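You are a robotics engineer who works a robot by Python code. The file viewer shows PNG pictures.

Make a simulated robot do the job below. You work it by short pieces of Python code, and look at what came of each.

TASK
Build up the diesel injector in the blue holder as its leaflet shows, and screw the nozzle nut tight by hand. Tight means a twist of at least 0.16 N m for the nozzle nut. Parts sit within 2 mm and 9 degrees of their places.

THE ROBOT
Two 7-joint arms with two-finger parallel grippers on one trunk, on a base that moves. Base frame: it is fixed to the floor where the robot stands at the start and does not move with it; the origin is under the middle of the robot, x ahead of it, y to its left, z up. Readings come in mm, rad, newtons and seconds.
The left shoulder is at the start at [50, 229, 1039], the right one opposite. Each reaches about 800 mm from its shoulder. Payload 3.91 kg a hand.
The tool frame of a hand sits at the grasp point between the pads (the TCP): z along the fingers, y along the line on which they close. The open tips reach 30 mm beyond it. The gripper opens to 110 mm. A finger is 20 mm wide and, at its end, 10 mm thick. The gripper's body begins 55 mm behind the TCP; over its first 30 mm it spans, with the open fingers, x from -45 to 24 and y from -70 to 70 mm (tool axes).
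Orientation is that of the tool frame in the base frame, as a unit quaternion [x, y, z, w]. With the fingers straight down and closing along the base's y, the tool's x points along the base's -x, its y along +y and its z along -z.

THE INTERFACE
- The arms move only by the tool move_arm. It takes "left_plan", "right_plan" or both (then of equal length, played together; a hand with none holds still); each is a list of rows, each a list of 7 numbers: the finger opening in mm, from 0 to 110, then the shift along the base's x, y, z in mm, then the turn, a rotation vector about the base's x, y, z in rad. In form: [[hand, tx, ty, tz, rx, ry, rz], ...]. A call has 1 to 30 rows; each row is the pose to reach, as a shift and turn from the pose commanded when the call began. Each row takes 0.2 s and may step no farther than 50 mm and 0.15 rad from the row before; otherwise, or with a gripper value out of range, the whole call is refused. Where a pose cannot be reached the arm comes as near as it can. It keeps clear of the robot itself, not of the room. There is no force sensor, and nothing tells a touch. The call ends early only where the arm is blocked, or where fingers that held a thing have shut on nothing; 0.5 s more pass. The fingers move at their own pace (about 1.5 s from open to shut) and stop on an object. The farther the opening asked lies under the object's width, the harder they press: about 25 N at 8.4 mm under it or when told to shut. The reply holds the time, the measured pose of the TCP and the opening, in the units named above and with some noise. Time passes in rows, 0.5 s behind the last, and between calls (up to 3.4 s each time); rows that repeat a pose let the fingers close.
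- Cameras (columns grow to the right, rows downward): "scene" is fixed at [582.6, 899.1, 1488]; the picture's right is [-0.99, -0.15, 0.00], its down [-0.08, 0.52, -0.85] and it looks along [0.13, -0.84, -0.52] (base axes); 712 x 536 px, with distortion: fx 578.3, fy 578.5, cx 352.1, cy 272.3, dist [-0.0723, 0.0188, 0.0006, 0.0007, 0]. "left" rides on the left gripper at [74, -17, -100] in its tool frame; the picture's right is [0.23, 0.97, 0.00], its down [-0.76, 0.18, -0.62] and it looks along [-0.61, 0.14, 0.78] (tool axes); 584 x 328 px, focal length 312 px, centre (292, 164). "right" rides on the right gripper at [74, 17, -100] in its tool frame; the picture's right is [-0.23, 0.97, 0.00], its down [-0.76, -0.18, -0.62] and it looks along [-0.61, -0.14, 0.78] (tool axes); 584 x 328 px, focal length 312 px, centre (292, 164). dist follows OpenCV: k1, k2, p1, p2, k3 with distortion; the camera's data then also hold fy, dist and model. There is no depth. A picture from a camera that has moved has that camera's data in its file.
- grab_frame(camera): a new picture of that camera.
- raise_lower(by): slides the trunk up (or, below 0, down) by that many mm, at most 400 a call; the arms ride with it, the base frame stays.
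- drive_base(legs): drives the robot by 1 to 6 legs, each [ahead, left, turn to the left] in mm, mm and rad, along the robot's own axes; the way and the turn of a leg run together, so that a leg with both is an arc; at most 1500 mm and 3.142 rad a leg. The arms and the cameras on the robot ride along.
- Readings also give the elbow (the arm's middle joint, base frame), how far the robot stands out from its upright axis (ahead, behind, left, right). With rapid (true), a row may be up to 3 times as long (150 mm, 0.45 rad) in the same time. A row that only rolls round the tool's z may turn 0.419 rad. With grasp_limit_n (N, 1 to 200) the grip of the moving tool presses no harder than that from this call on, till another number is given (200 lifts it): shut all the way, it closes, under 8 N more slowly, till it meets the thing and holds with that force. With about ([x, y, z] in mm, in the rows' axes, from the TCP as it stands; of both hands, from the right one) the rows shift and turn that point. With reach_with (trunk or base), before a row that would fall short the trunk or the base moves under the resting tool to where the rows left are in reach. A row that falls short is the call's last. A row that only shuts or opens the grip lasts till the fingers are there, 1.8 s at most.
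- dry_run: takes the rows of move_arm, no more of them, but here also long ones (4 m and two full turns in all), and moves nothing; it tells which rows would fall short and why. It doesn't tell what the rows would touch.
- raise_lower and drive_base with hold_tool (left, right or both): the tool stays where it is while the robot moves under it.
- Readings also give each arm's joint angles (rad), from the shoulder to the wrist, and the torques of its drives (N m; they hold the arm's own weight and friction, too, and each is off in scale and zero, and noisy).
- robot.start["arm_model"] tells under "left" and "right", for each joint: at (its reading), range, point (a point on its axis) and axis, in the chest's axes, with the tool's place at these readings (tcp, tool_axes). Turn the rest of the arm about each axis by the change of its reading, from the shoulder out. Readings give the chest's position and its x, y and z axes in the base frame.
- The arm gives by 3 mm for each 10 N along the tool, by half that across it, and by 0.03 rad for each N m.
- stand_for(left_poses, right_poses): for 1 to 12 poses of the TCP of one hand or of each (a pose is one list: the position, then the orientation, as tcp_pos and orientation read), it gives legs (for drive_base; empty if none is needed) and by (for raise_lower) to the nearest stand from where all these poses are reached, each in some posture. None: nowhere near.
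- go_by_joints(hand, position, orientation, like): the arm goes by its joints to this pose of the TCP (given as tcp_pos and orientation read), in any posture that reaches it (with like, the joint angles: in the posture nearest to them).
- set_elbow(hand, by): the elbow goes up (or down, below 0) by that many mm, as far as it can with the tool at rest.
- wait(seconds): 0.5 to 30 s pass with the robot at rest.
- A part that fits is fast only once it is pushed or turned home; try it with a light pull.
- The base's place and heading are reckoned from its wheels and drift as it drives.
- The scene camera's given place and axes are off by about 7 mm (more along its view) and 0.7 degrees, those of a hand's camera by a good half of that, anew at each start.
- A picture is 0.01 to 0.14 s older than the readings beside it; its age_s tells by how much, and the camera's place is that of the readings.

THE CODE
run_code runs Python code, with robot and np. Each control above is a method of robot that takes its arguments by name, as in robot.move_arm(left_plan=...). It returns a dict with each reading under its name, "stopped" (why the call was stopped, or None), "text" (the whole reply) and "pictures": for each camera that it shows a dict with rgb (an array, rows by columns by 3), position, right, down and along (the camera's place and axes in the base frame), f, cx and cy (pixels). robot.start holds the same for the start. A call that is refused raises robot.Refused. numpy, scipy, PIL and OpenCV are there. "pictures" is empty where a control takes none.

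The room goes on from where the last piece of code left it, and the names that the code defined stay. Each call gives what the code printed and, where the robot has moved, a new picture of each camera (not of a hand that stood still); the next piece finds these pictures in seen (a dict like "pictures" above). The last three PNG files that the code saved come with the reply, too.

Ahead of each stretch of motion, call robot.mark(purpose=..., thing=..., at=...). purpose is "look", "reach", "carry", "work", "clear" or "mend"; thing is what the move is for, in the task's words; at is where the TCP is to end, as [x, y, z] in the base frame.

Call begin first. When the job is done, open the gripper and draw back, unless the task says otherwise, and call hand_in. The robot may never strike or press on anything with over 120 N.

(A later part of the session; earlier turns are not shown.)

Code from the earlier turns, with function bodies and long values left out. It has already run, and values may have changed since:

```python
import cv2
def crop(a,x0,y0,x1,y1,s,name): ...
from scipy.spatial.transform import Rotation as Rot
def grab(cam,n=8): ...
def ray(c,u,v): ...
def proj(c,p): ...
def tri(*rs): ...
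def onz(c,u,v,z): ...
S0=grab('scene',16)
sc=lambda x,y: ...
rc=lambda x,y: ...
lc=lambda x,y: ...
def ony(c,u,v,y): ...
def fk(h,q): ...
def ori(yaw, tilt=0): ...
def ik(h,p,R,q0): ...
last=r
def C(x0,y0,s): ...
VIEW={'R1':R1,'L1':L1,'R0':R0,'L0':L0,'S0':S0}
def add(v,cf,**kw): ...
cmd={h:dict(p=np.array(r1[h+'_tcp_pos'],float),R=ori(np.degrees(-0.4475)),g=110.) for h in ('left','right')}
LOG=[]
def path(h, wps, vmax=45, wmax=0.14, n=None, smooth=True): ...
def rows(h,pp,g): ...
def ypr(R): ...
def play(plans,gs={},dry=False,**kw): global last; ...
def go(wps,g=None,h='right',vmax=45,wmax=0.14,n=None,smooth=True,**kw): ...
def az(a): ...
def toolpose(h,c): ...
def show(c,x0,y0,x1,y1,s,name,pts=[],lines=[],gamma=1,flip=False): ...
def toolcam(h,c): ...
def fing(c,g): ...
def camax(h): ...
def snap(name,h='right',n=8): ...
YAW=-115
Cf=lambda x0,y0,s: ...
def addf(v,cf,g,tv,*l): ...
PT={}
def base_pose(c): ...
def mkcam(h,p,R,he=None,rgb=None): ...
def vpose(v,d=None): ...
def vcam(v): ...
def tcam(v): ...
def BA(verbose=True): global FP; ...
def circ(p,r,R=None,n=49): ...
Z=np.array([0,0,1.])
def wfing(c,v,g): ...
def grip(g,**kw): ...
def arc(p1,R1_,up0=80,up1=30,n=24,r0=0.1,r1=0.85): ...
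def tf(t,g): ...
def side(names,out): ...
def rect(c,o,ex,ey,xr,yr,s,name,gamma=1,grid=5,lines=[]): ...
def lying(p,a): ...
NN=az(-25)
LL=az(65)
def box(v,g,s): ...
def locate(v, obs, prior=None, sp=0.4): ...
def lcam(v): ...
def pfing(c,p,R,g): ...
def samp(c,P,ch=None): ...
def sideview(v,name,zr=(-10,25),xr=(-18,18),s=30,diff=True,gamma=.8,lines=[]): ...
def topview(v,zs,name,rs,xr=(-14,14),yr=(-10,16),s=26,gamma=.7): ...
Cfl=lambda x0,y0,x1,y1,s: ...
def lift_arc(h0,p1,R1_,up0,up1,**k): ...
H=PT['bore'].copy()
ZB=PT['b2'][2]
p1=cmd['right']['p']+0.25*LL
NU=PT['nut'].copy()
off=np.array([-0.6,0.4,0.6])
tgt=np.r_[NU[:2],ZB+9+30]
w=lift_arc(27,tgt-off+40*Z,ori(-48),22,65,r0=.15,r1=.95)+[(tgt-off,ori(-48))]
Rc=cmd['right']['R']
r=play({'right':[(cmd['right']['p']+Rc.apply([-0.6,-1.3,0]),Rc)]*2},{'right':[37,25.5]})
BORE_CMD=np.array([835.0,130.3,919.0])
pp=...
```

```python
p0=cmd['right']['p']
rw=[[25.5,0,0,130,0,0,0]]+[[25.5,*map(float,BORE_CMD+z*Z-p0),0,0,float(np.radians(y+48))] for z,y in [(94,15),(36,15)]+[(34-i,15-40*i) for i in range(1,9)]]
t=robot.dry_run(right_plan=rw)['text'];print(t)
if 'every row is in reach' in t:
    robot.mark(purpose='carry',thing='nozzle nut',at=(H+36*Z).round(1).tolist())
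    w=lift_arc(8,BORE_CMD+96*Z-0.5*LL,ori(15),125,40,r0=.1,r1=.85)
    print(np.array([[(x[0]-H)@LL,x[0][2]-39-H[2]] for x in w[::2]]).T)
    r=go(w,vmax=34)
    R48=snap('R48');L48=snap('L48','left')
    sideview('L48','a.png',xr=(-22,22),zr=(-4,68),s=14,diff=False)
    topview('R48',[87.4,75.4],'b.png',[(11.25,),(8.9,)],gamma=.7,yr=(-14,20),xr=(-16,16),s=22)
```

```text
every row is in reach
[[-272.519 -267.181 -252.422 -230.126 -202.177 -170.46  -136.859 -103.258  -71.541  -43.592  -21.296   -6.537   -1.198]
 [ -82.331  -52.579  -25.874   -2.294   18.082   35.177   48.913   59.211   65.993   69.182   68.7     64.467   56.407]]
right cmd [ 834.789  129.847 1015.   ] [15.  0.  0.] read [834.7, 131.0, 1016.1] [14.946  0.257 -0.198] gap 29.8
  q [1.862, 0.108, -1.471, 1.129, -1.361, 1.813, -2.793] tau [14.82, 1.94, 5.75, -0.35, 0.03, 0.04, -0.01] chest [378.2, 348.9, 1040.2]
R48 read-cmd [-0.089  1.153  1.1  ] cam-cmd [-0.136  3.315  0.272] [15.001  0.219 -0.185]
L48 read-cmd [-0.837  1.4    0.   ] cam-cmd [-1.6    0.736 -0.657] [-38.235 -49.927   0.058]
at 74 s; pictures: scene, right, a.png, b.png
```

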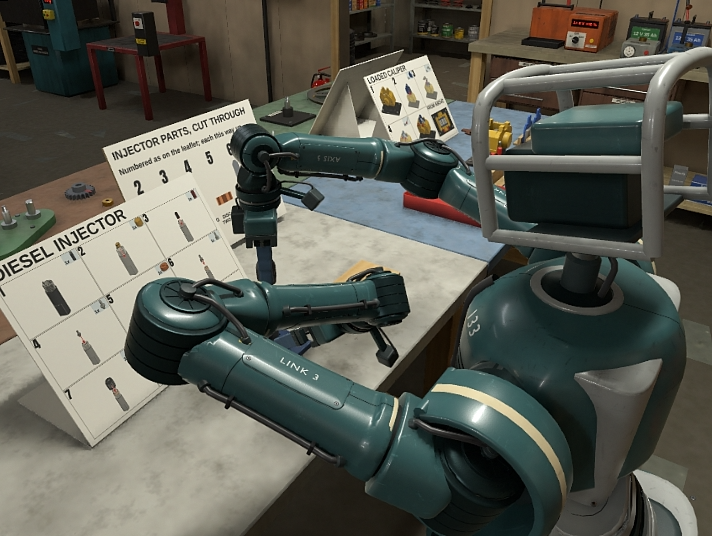

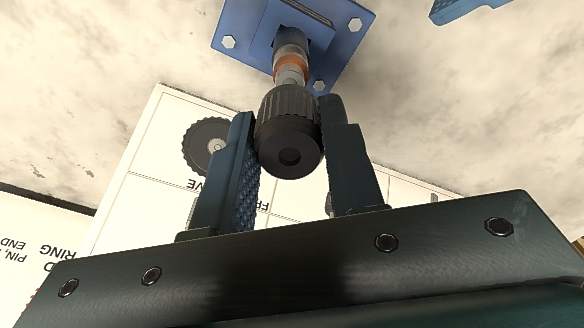

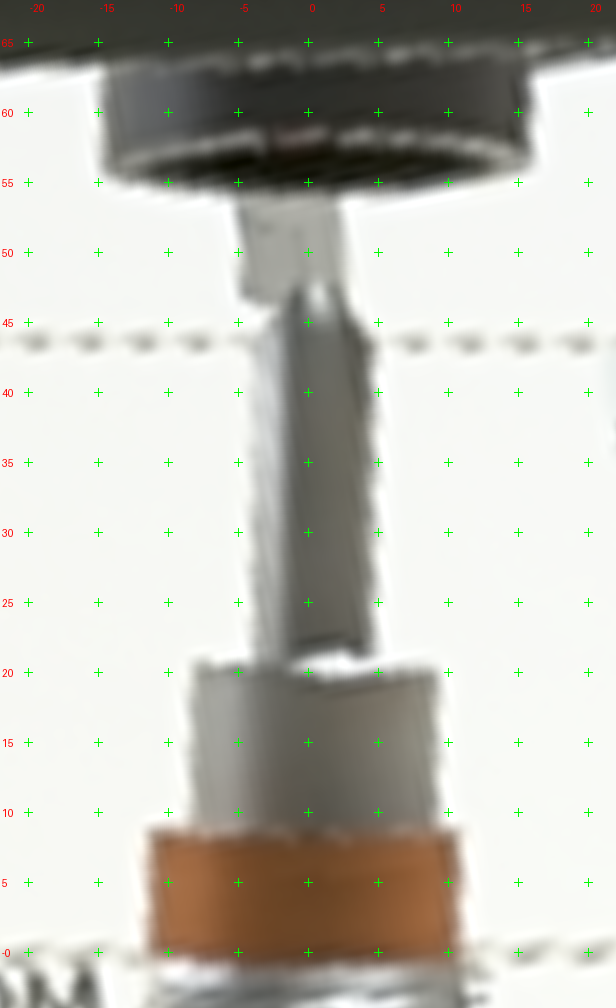

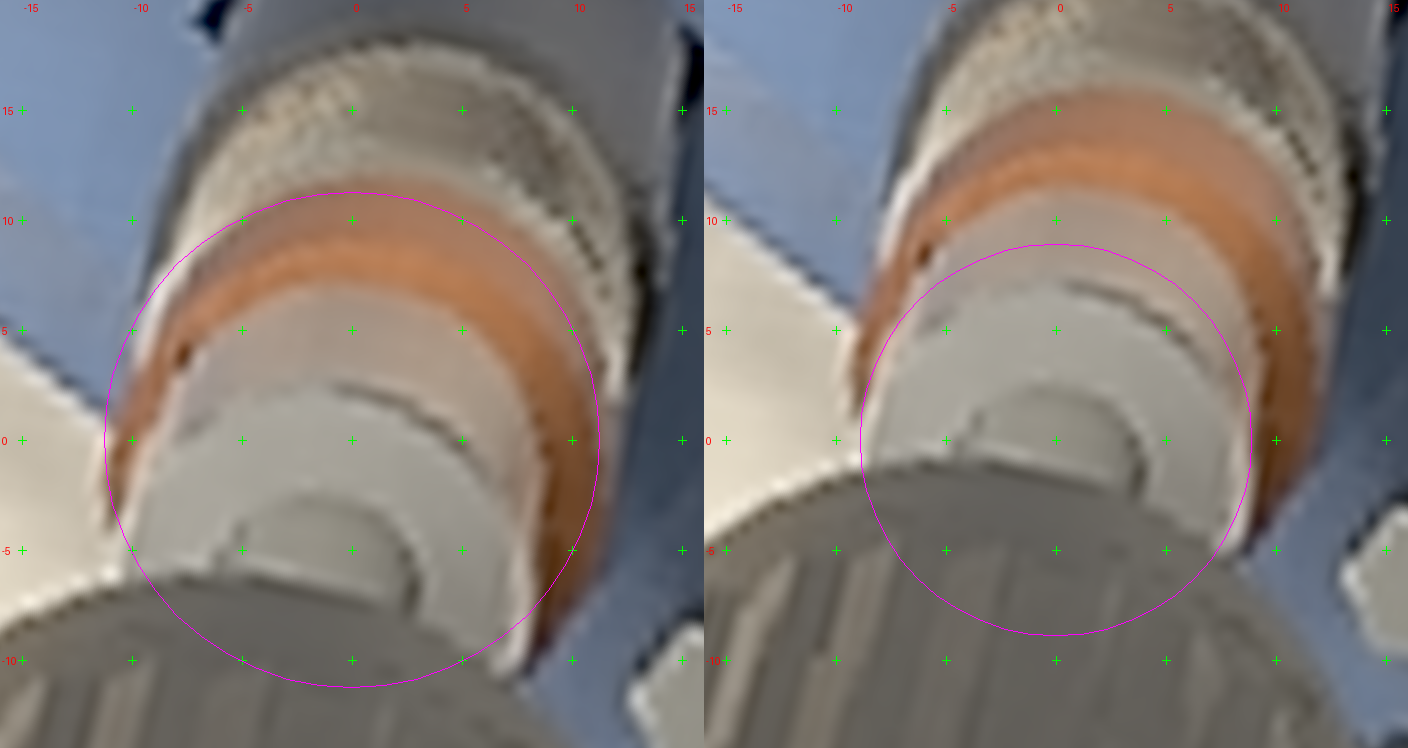

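```python
p1=cmd['right']['p']+0.75*LL+1.2*NN
r=go([(p1-8*Z,ori(15)),(p1-39.5*Z,ori(15))],vmax=13)
R49=snap('R49');L49=snap('L49','left')
sideview('L49','a.png',xr=(-22,22),zr=(-24,32),s=18,diff=False)
t=tcam('R49')
rect(t,[0,0,56.5+19],[0,1,0],[1,0,0],(-16,16),(-8,20),22,'/tmp/w/a.bmp',gamma=.7,lines=[circ([0,0,0],11.9)])
rect(tcam('R23'),[1.75,0,31.2+19],[0,1,0],[1,0,0],(-16,16),(-8,20),22,'/tmp/w/b.bmp',gamma=.7,lines=[circ([0,0,0],11.9)])
side(['/tmp/w/a.bmp','/tmp/w/b.bmp'],'b.png')
```

```text
right cmd [836.193 130.019 975.5  ] [15.  0.  0.] read [836.8, 130.6, 975.8] [14.946  0.257 -0.198] gap 29.8
  q [1.796, 0.129, -1.501, 1.185, -1.4, 1.749, -2.772] tau [14.93, 1.61, 6.11, -0.37, -0.03, 0.03, -0.05] chest [378.3, 348.9, 1040.2]
R49 read-cmd [0.607 0.581 0.3  ] cam-cmd [0.576 0.937 0.735] [15.017  0.309 -0.118]
L49 read-cmd [-0.637  1.4   -0.1  ] cam-cmd [-1.386  0.861 -0.773] [-38.207 -49.921   0.04 ]
at 75 s; pictures: scene, right, a.png, b.png
```

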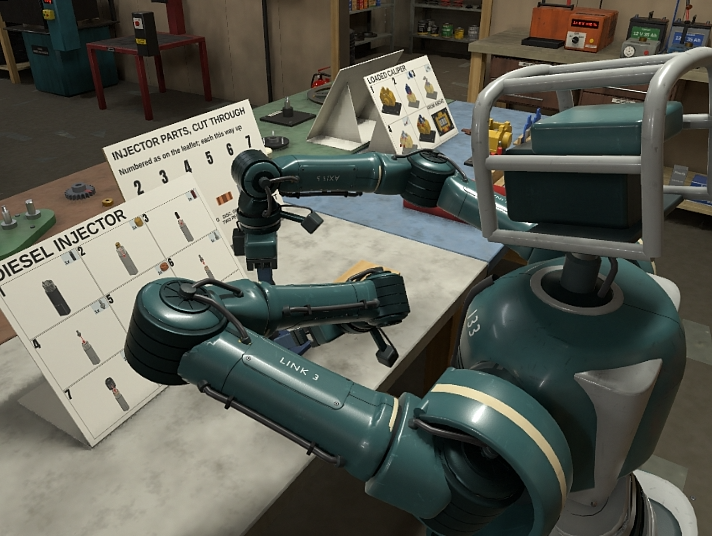

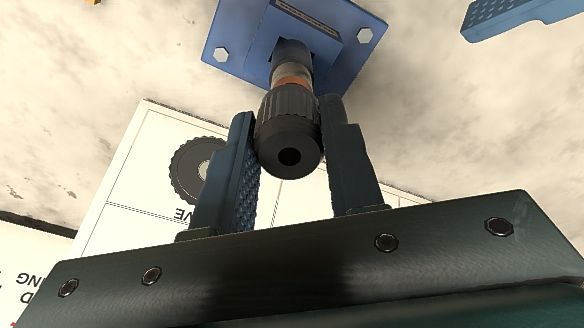

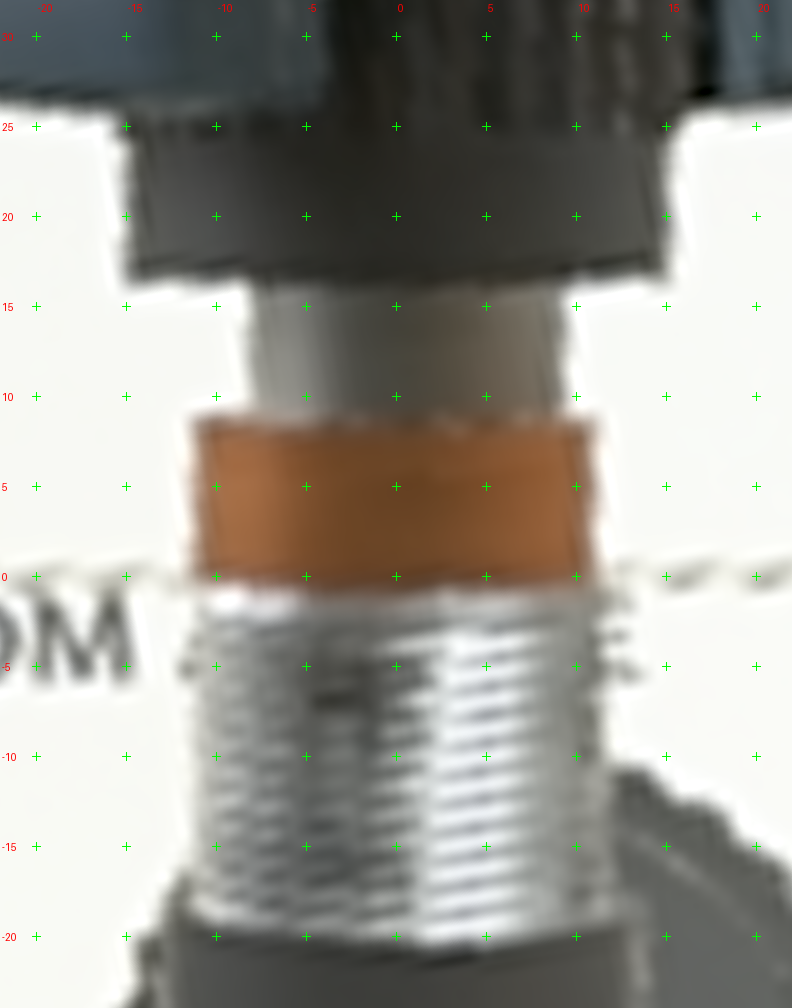

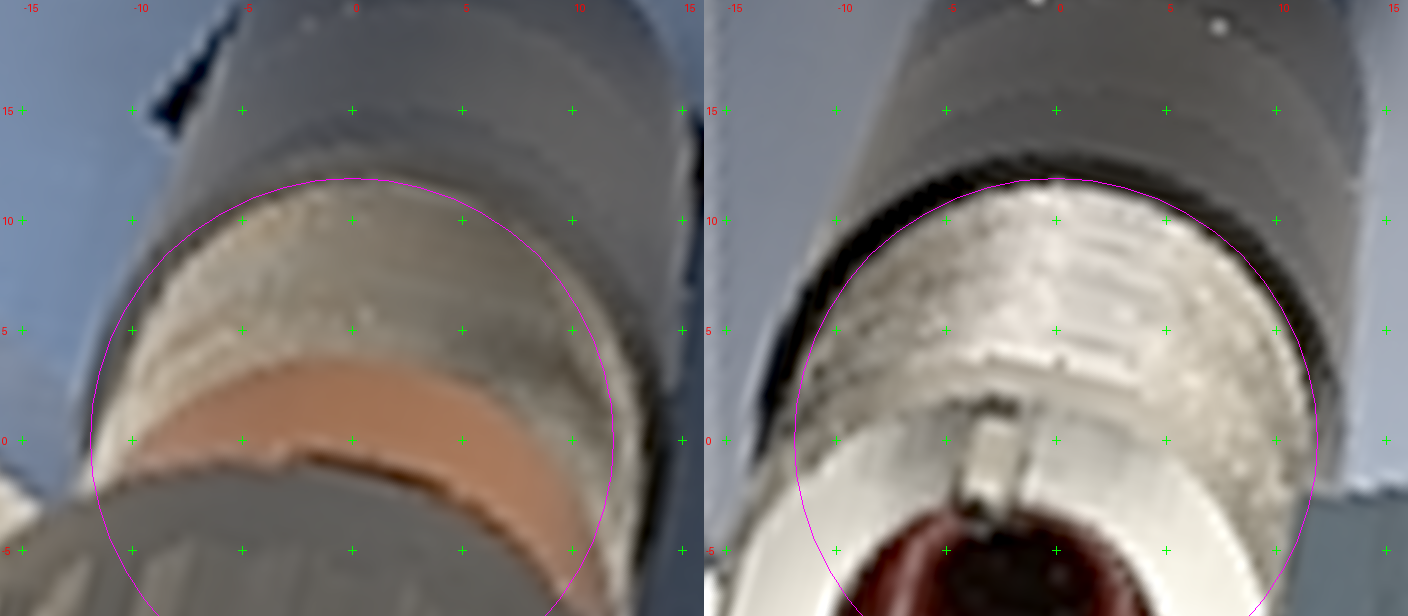

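```python
topview('R49',[56.0,39.4],'a.png',[(11.25,),(15,)],gamma=.7,yr=(-8,22),xr=(-17,17),s=21)
c=vcam('R49');show(c,195,0,395,100,7,'b.png',pts=proj(c,[PT[k] for k in ('bolt2','bolt3','bolt4')]),gamma=.8)
topview('R49',[1],'c.png',[(4.75,12.5)],gamma=.45,yr=(-15,15),xr=(-15,15),s=20)
```

```text
at 75 s; pictures: a.png, b.png, c.png
```

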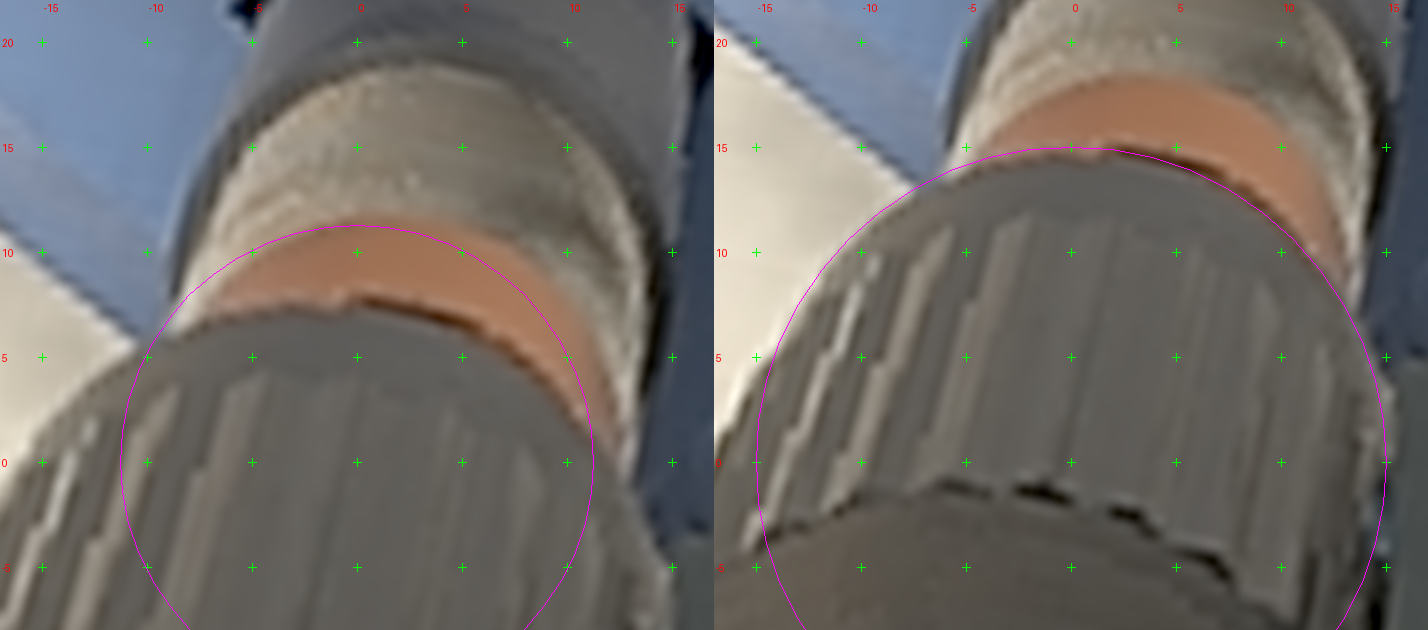

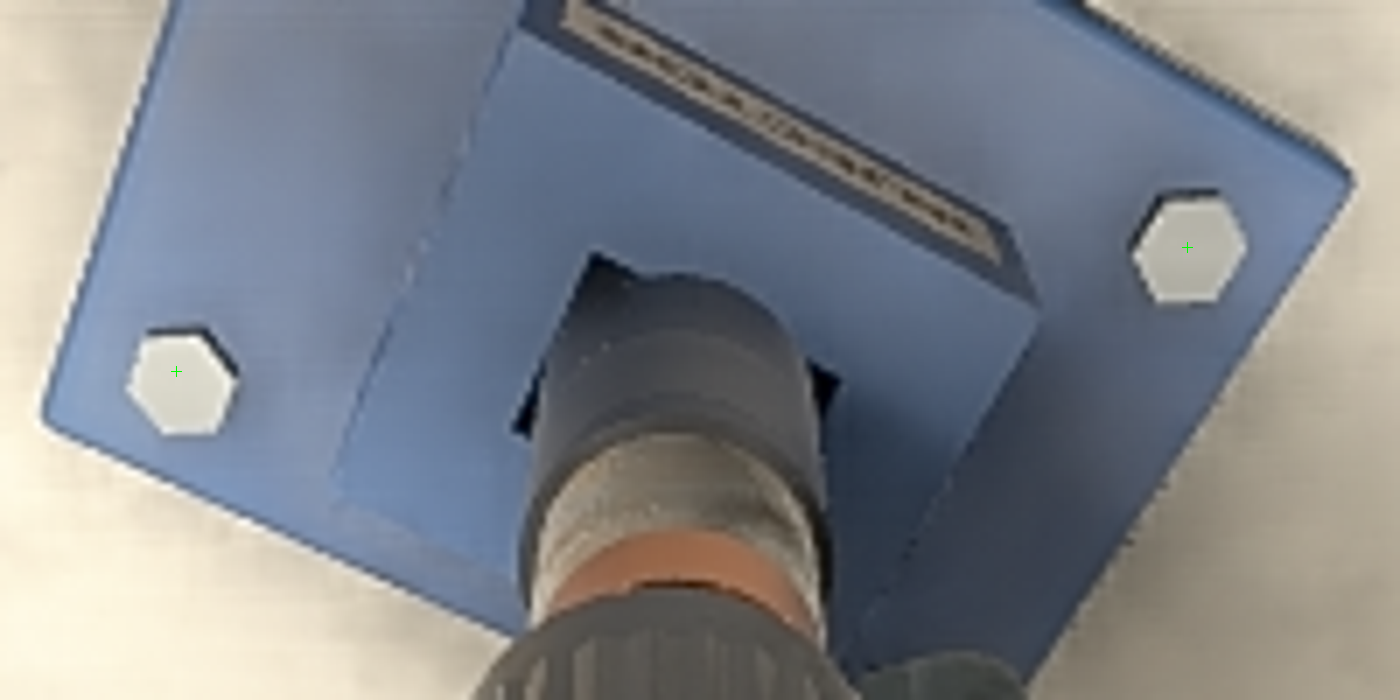

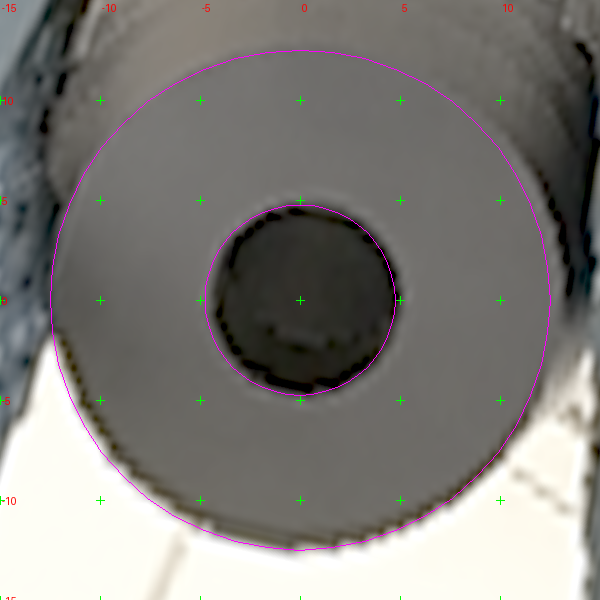

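```python
p1=cmd['right']['p']-1.1*NN
r=play({'right':[(p1-d*Z,ori(15)) for d in (1.5,4,6.5,9,12,15,17.5)]});print(r['time_s'])
R50=snap('R50');L50=snap('L50','left')
sideview('L50','a.png',xr=(-22,22),zr=(-24,52),s=13,diff=False)
topview('R50',[1,38.5+19],'b.png',[(4.75,12.5),(11.9,)],gamma=.55,yr=(-15,20),xr=(-16,16),s=20)
```

```text
right cmd [835.196 130.484 958.   ] [15.  0.  0.] read [836.2, 132.3, 958.3] [14.946  0.257 -0.198] gap 29.8
  q [1.768, 0.138, -1.515, 1.215, -1.417, 1.721, -2.758] tau [15.42, 1.62, 5.79, -0.05, -0.07, -0.02, -0.02] chest [378.2, 348.9, 1040.2]
76.7
R50 read-cmd [1.004 1.816 0.3  ] cam-cmd [0.591 1.996 0.721] [14.966  0.261 -0.195]
L50 read-cmd [-0.737  1.4   -0.1  ] cam-cmd [-1.492  0.75  -0.666] [-38.219 -49.923   0.047]
at 77 s; pictures: scene, right, a.png, b.png
```

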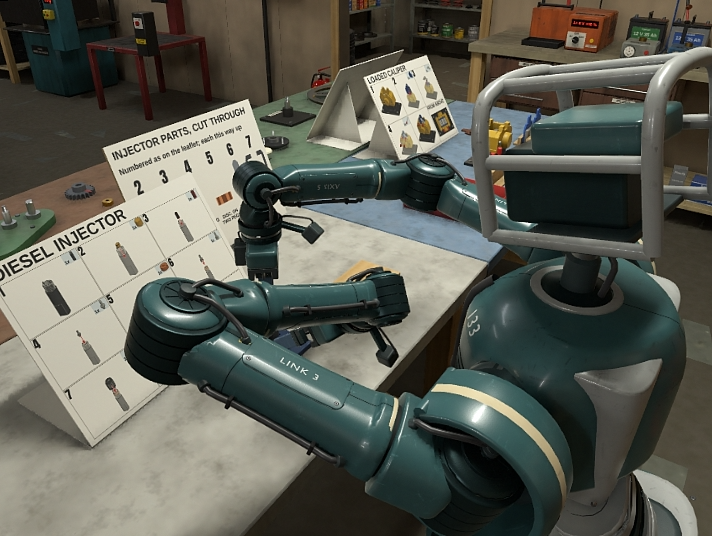

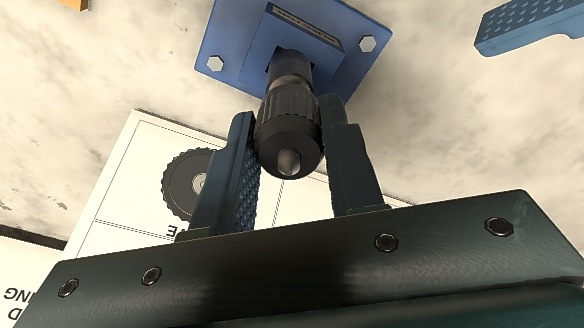

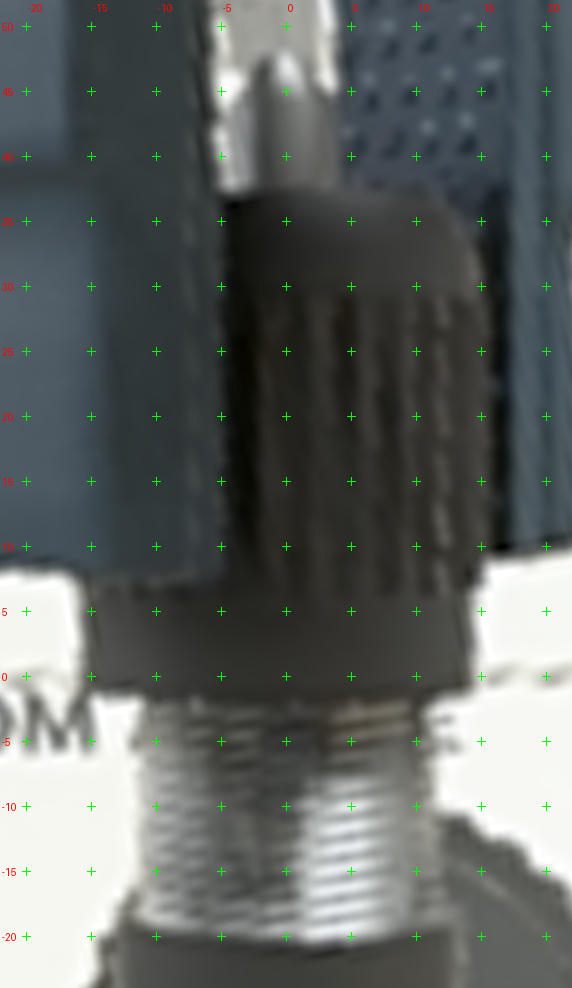

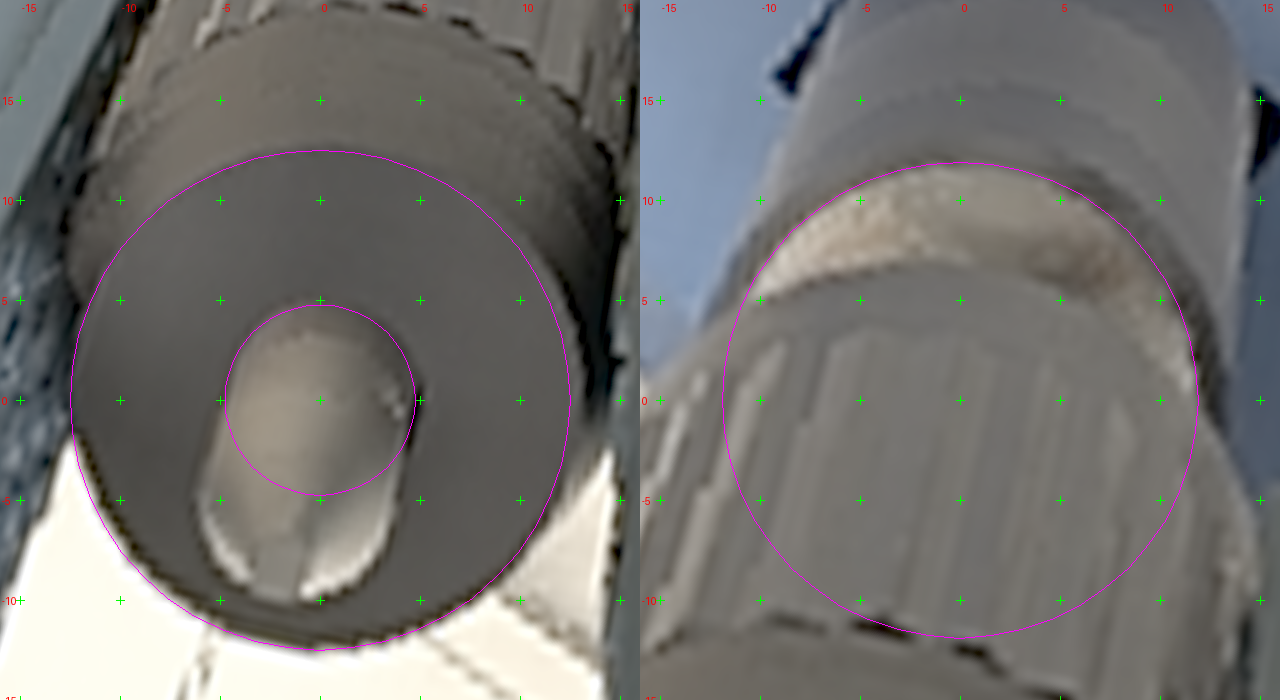

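```python
def lreg(v):
    # register the side view to the first one by the holder block
    a=VIEW['L3']['rgb'].mean(2)[20:75,270:350].astype(np.float32);b=VIEW[v]['rgb'].mean(2)[20:75,270:350].astype(np.float32)
    W=np.eye(2,3,dtype=np.float32);_,W=cv2.findTransformECC(a,b,W,cv2.MOTION_TRANSLATION,(3,100,1e-6),None,1)
    c=lcam(v);c['cx']+=W[0,2];c['cy']+=W[1,2];return c,W[:,2]
def nutz(v):
    c,sh=lreg(v);zs=np.arange(3,-17.5,-.05)
    P=H+np.array([13.0,13.4,13.8])[:,None,None]*LL+zs[None,:,None]*Z
    g=samp(c,P).mean(0);th=(np.percentile(g,10)+g.max())/2;i=np.argmax(g>max(th,140))
    zb=zs[i];xs=np.arange(-19,-12,.05)
    g=samp(c,H-xs[None,:,None]*LL+(zb+np.array([2,3,4,5]))[:,None,None]*Z).mean(0);xl=xs[np.argmax(g<150)]
    return round(zb,2),round(xl+15.15,2),sh
print(nutz('L50'))
z0=nutz('L50')[0];p1=cmd['right']['p']-0.4*LL
r=play({'right':[(p1-d*Z,ori(15)) for d in (1.7,3.5,5)]})
R51=snap('R51');L51=snap('L51','left');print(nutz('L51'),'expected',z0-5)
sideview('L51','a.png',xr=(-22,22),zr=(-24,12),s=18,diff=False)
```

```text
(np.float64(-1.9), np.float64(-0.8), array([-0.288,  0.116], dtype=float32))
right cmd [835.027 130.122 953.   ] [15.  0.  0.] read [835.2, 132.3, 953.4] [14.947  0.356 -0.069] gap 29.8
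  q [1.761, 0.143, -1.517, 1.223, -1.421, 1.714, -2.754] tau [15.13, 1.22, 5.74, -0.72, -0.05, -0.07, -0.05] chest [378.2, 348.9, 1040.2]
R51 read-cmd [0.173 2.178 0.4  ] cam-cmd [1.215 0.809 1.79 ] [14.964  0.264 -0.103]
L51 read-cmd [-0.737  1.4    0.   ] cam-cmd [-1.492  0.75  -0.66 ] [-38.219 -49.926   0.048]
(np.float64(-6.2), np.float64(-1.65), array([-0.29 ,  0.107], dtype=float32)) expected -6.9
at 78 s; pictures: scene, right, a.png
```

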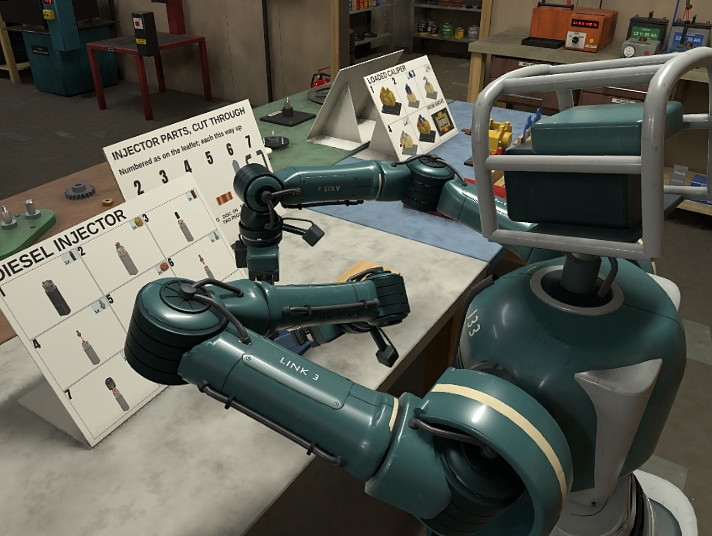

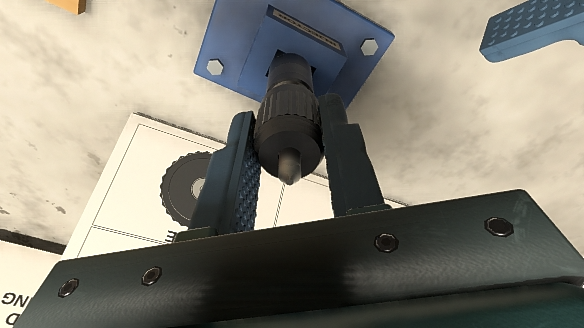

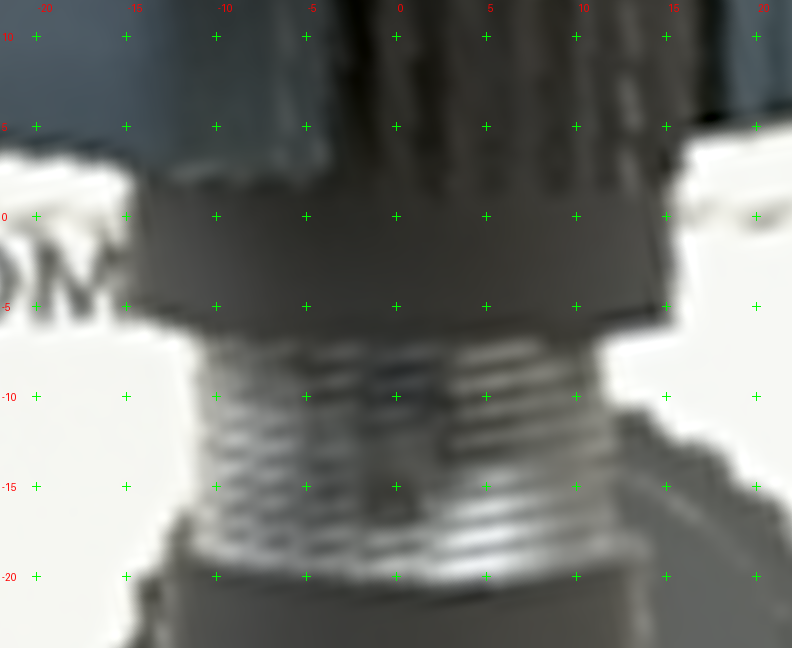

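```python
p1=cmd['right']['p'].copy()
r=play({'right':[(p1-d*Z,ori(15)) for d in (1.4,2.8,4)]})
R52=snap('R52');L52=snap('L52','left');print(nutz('L52'),'expected',z0-9)
sideview('L52','a.png',xr=(-22,22),zr=(-24,12),s=18,diff=False)
topview('R52',[1],'b.png',[(4.75,12.5)],gamma=.55,yr=(-15,20),xr=(-16,16),s=20)
```

```text
right cmd [835.027 130.122 949.   ] [15.  0.  0.] read [834.9, 132.3, 953.3] [14.947  0.129 -0.099] gap 29.8
  q [1.759, 0.145, -1.517, 1.227, -1.422, 1.712, -2.754] tau [10.43, 0.98, 3.56, 0.37, -0.06, -0.16, 0.04] chest [378.1, 349.8, 1039.9]
R52 read-cmd [-0.127  2.178  4.3  ] cam-cmd [-0.518  1.459  5.499] [15.062  0.096 -0.077]
L52 read-cmd [-1.037  1.6    0.1  ] cam-cmd [-1.878  0.962 -0.469] [-38.225 -49.966   0.065]
(np.float64(-6.4), np.float64(-1.45), array([-0.2  , -0.144], dtype=float32)) expected -10.9
at 78 s; pictures: scene, a.png, b.png
```

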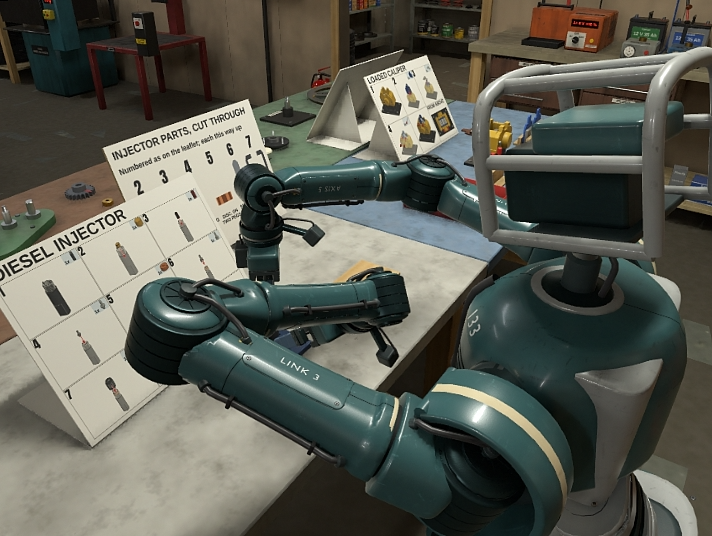

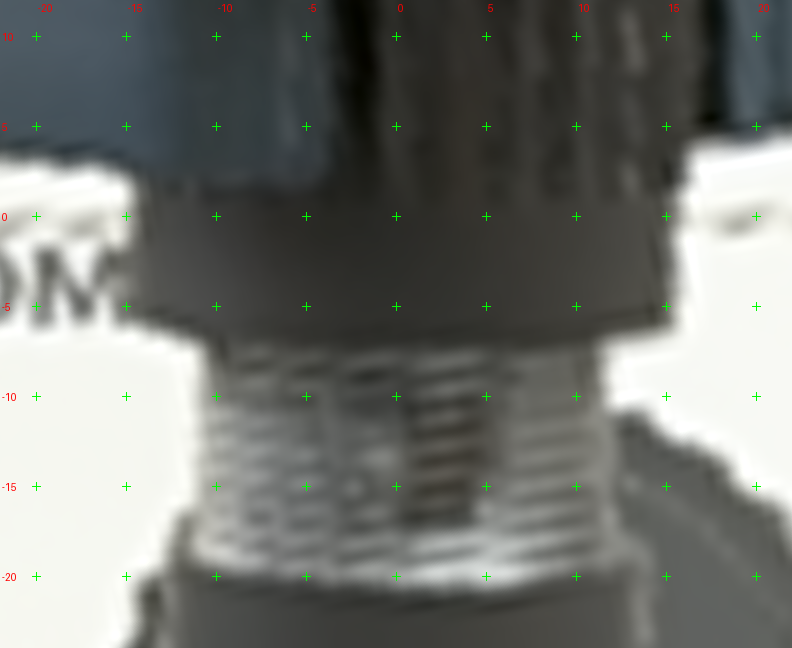

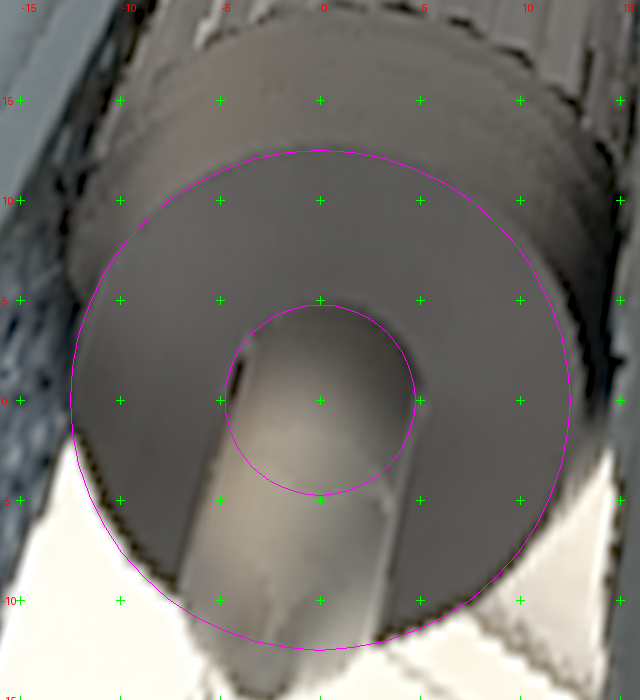

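```python
YW=15.0
def roll(deg,dz=0,g=None,wmax=0.40,dxy=(0,0),pre=[],**kw):
    global last,YW
    g=cmd['right']['g'] if g is None else g;A=np.radians(deg);n=1
    pf=lambda n:np.minimum(np.minimum(np.arange(1,n+1),np.arange(n,0,-1))/2.0,1)
    while abs(A)*pf(n).max()/pf(n).sum()>wmax: n+=1
    u=np.cumsum(pf(n))/pf(n).sum()
    rw=[[float(x),0,0,0,0,0,0] for x in pre]+[[float(g),float(dxy[0]*x),float(dxy[1]*x),float(dz*x),0,0,float(A*x)] for x in u]
    r=robot.move_arm(right_plan=rw,**kw);last=r;YW+=deg
    cmd['right']=dict(p=cmd['right']['p']+[dxy[0],dxy[1],dz],R=ori(YW),g=g)
    print('t',r['time_s'],'yaw',YW,'cmd',cmd['right']['p'],'read',r['right_tcp_pos'],ypr(Rot.from_quat(r['right_orientation'])),'gap',r['right_finger_gap'],'\n  q',r['right_joint angles'],'tau',r['right_joint torques'])
    if r['stopped']: print('STOPPED',r['text'])
    LOG.append(({h:dict(cmd[h]) for h in cmd},r));return r
robot.mark(purpose='work',thing='nozzle nut',at=(H+32*Z).round(1).tolist())
r=roll(-320)
R53=snap('R53');L53=snap('L53','left');print(nutz('L53'))
sideview('L53','a.png',xr=(-22,22),zr=(-24,12),s=18,diff=False)
topview('R53',[1],'b.png',[(4.75,12.5)],gamma=.55,yr=(-15,24),xr=(-16,16),s=20)
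```

```text
t 81.7 yaw -305.0 cmd [835.027 130.122 949.   ] read [833.6, 130.3, 952.3] [55.181 -0.049 -0.155] gap 29.8 
  q [2.03, 0.103, -1.955, 1.23, -1.028, 1.44, 2.733] tau [12.9, 0.91, 3.54, -2.41, 0.03, -0.14, 0.07]
R53 read-cmd [-1.427  0.178  3.3  ] cam-cmd [-0.933  2.046  3.271] [55.166  0.035 -0.052]
L53 read-cmd [-0.937  1.6    0.1  ] cam-cmd [-1.781  0.964 -0.523] [-38.217 -49.942   0.054]
(np.float64(-8.0), np.float64(-0.75), array([-0.316,  0.011], dtype=float32))
at 82 s; pictures: scene, right, a.png, b.png
```

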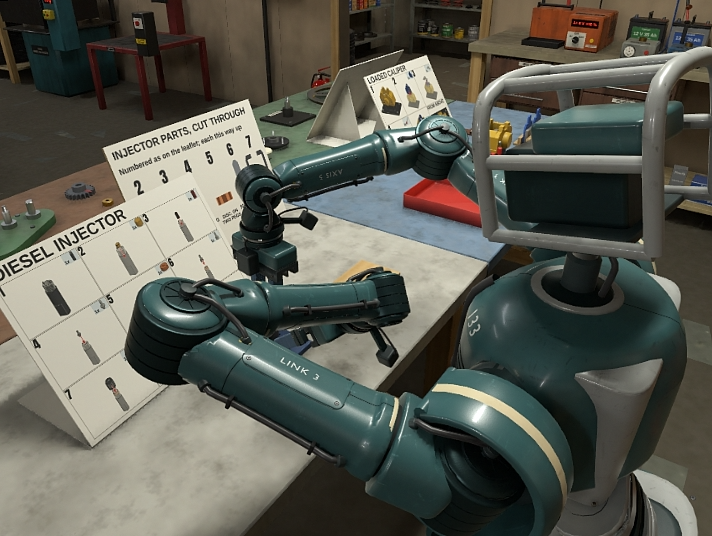

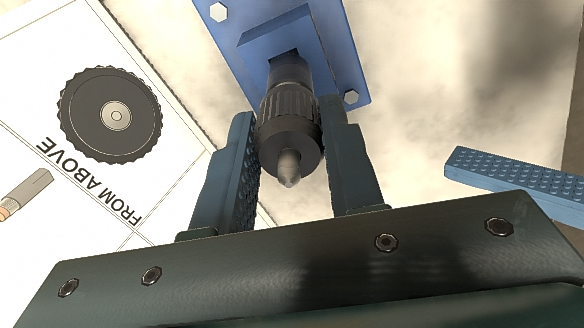

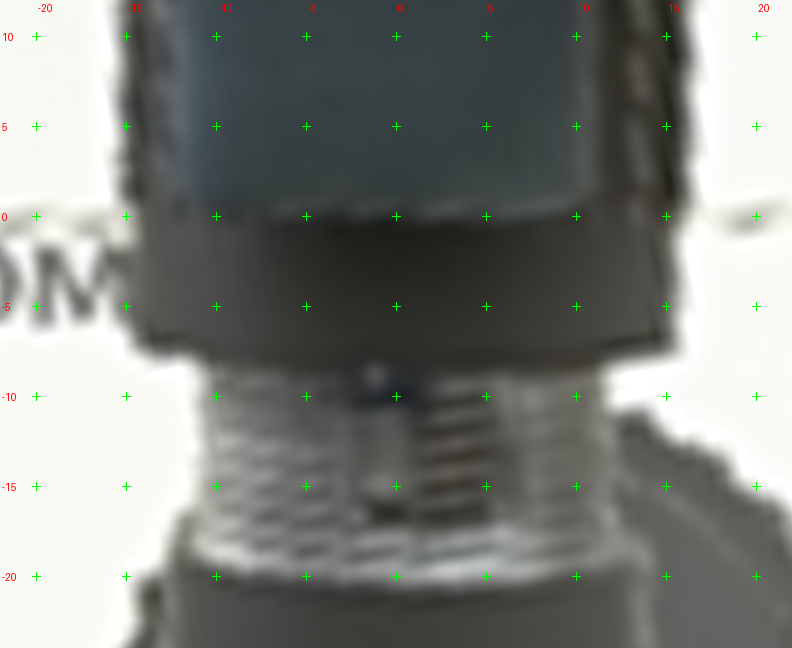

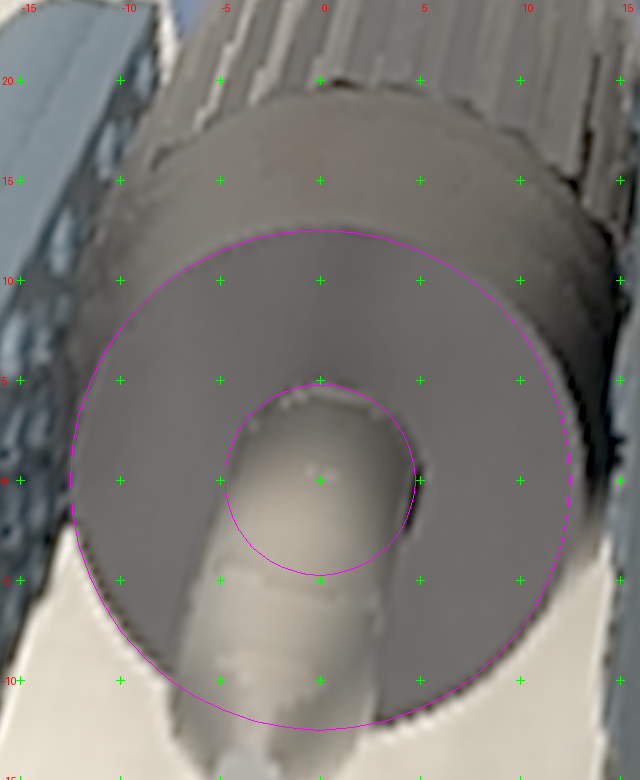

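```python
def back(deg,dz=0):
    grip(40);return roll(deg,dz=dz)
back(320)
snap('R54');snap('L54','left');print(nutz('L54'))
topview('R54',[-1.5],'b.png',[(4.75,12.5)],gamma=.55,yr=(-15,24),xr=(-16,16),s=20)
grip(25)
r=roll(-320,dz=-1.6)
snap('R55');snap('L55','left');print(nutz('L55'))
sideview('L55','a.png',xr=(-22,22),zr=(-24,12),s=18,diff=False)
# card, straightened, for the nut's inner height
cb=C(90,90,6)
src=np.float32([cb(75,350),cb(946,52),cb(1180,735),cb(845,938)]);
show(S0,225,140,285,205,16,'c.png')
```

```text
right cmd [835.027 130.122 949.   ] [55.  0.  0.] read [835.1, 130.2, 947.7] [55.181  0.053 -0.102] gap 40.0
  q [2.026, 0.103, -1.958, 1.236, -1.03, 1.435, 2.737] tau [14.87, 2.22, 5.01, -2.57, -0.03, 0.04, 0.03] chest [378.4, 349.7, 1040.1]
t 85.7 yaw 15.0 cmd [835.027 130.122 949.   ] read [836.1, 130.9, 949.5] [15.061 -0.114 -0.015] gap 40.0 
  q [1.765, 0.15, -1.532, 1.236, -1.41, 1.695, -2.754] tau [15.01, 1.0, 5.95, -0.51, -0.05, 0.17, -0.01]
R54 read-cmd [1.073 0.778 0.5  ] cam-cmd [0.196 3.269 1.373] [15.096 -0.077  0.093]
L54 read-cmd [-0.737  1.4    0.1  ] cam-cmd [-1.491  0.848 -0.53 ] [-38.216 -49.94    0.043]
(np.float64(-7.8), np.float64(-0.7), array([-0.22 , -0.126], dtype=float32))
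right cmd [835.027 130.122 949.   ] [15.  0.  0.] read [836.2, 130.5, 949.5] [15.174 -0.114 -0.015] gap 30.6
  q [1.765, 0.15, -1.532, 1.234, -1.41, 1.695, -2.754] tau [14.55, 1.28, 5.99, -0.67, 0.08, 0.02, -0.01] chest [377.7, 349.8, 1039.5]
t 90.1 yaw -305.0 cmd [835.027 130.122 947.4  ] read [834.9, 131.6, 947.7] [54.872 -0.102 -0.053] gap 30.6 
  q [2.021, 0.106, -1.95, 1.236, -1.037, 1.436, 2.745] tau [13.38, 1.29, 4.47, -2.12, 0.08, -0.1, 0.1]
R55 read-cmd [-0.127  1.478  0.3  ] cam-cmd [0.282 1.707 2.437] [54.781 -0.104 -0.005]
L55 read-cmd [-0.937  1.5    0.   ] cam-cmd [-1.691  0.95  -0.648] [-38.222 -49.931   0.051]
(np.float64(-9.1), np.float64(-0.15), array([-0.297,  0.18 ], dtype=float32))
at 90 s; pictures: scene, right, b.png, a.png, c.png
```

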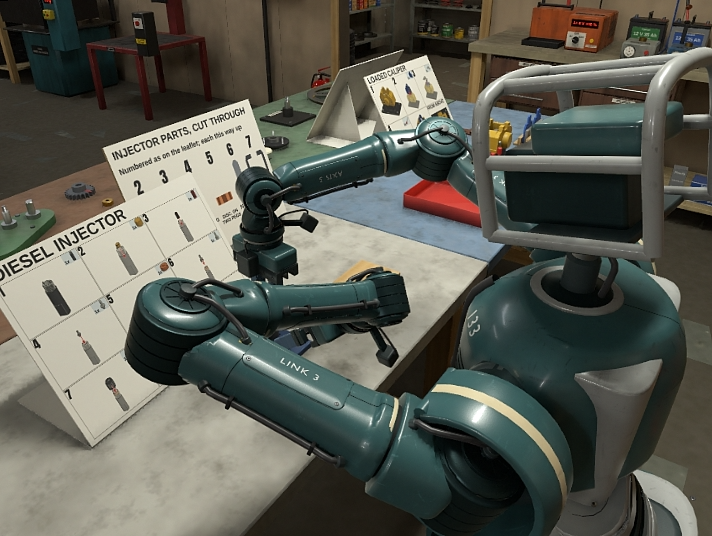

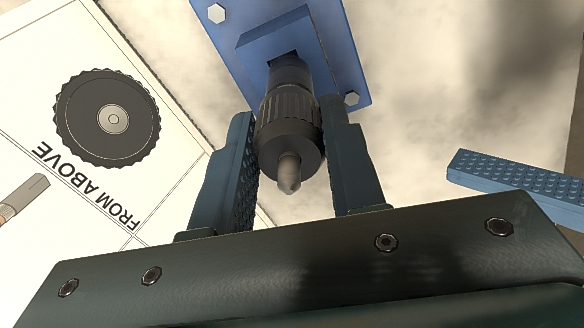

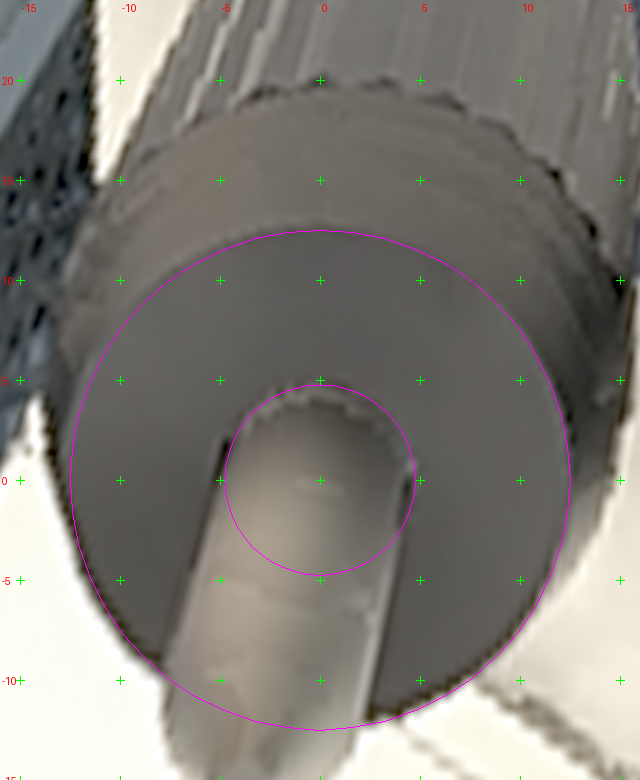

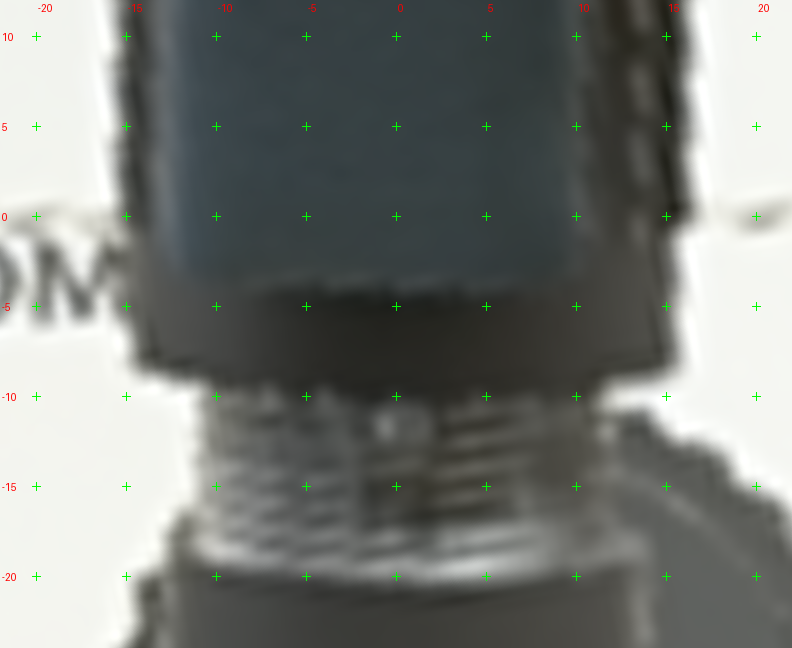

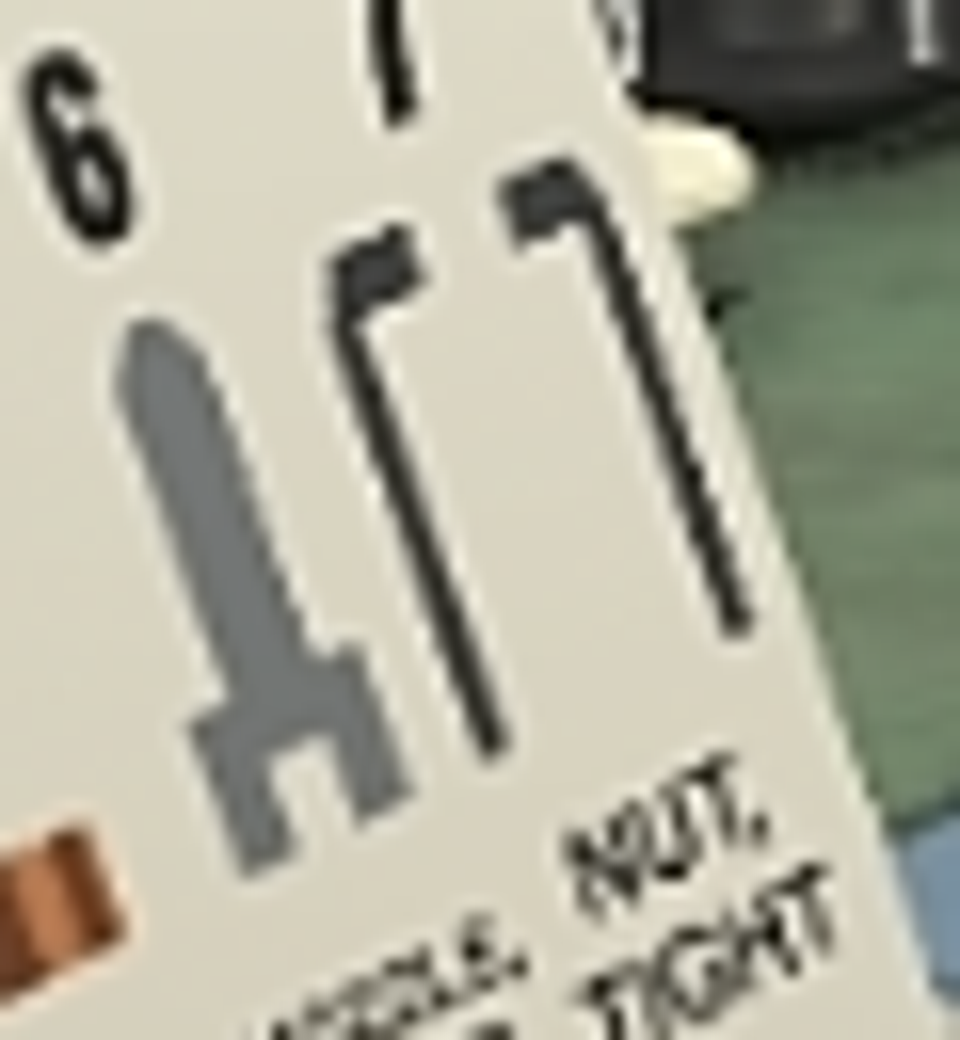

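```python
back(320);grip(25);snap('R56')
r=roll(-320,dz=-1.4)
snap('R57');snap('L57','left');print(nutz('L57'))
sideview('L57','a.png',xr=(-22,22),zr=(-24,12),s=18,diff=False)
```

```text
right cmd [835.027 130.122 947.4  ] [55.  0.  0.] read [835.0, 130.1, 946.8] [55.026 -0.155  0.049] gap 39.5
  q [2.019, 0.106, -1.95, 1.239, -1.038, 1.435, 2.742] tau [14.08, 1.81, 4.97, -2.54, 0.0, 0.12, 0.08] chest [378.8, 350.3, 1039.5]
t 94.1 yaw 15.0 cmd [835.027 130.122 947.4  ] read [836.0, 130.0, 947.0] [15.174 -0.114 -0.015] gap 39.5 
  q [1.758, 0.15, -1.529, 1.234, -1.419, 1.695, -2.756] tau [14.68, 0.31, 5.93, -0.22, 0.04, 0.07, -0.02]
right cmd [835.027 130.122 947.4  ] [15.  0.  0.] read [836.4, 131.0, 948.6] [15.288 -0.015  0.114] gap 31.0
  q [1.758, 0.15, -1.529, 1.236, -1.419, 1.695, -2.754] tau [14.43, 1.26, 5.95, -0.59, -0.16, 0.05, 0.0] chest [377.6, 348.6, 1038.7]
R56 read-cmd [1.373 0.878 1.2  ] cam-cmd [-0.748  2.51   0.412] [15.072 -0.089  0.014]
t 98.3 yaw -305.0 cmd [835.027 130.122 946.   ] read [835.7, 131.5, 946.9] [54.77   0.102  0.053] gap 30.9 
  q [2.0, 0.11, -1.925, 1.237, -1.066, 1.45, 2.756] tau [14.96, 1.03, 4.99, -2.3, 0.04, -0.05, 0.03]
R57 read-cmd [0.673 1.378 0.9  ] cam-cmd [1.279 2.496 0.912] [54.762  0.153 -0.032]
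L57 read-cmd [-0.837  1.4    0.   ] cam-cmd [-1.594  0.846 -0.655] [-38.227 -49.928   0.055]
(np.float64(-10.5), np.float64(0.15), array([-0.239,  0.13 ], dtype=float32))
at 98 s; pictures: scene, a.png
```

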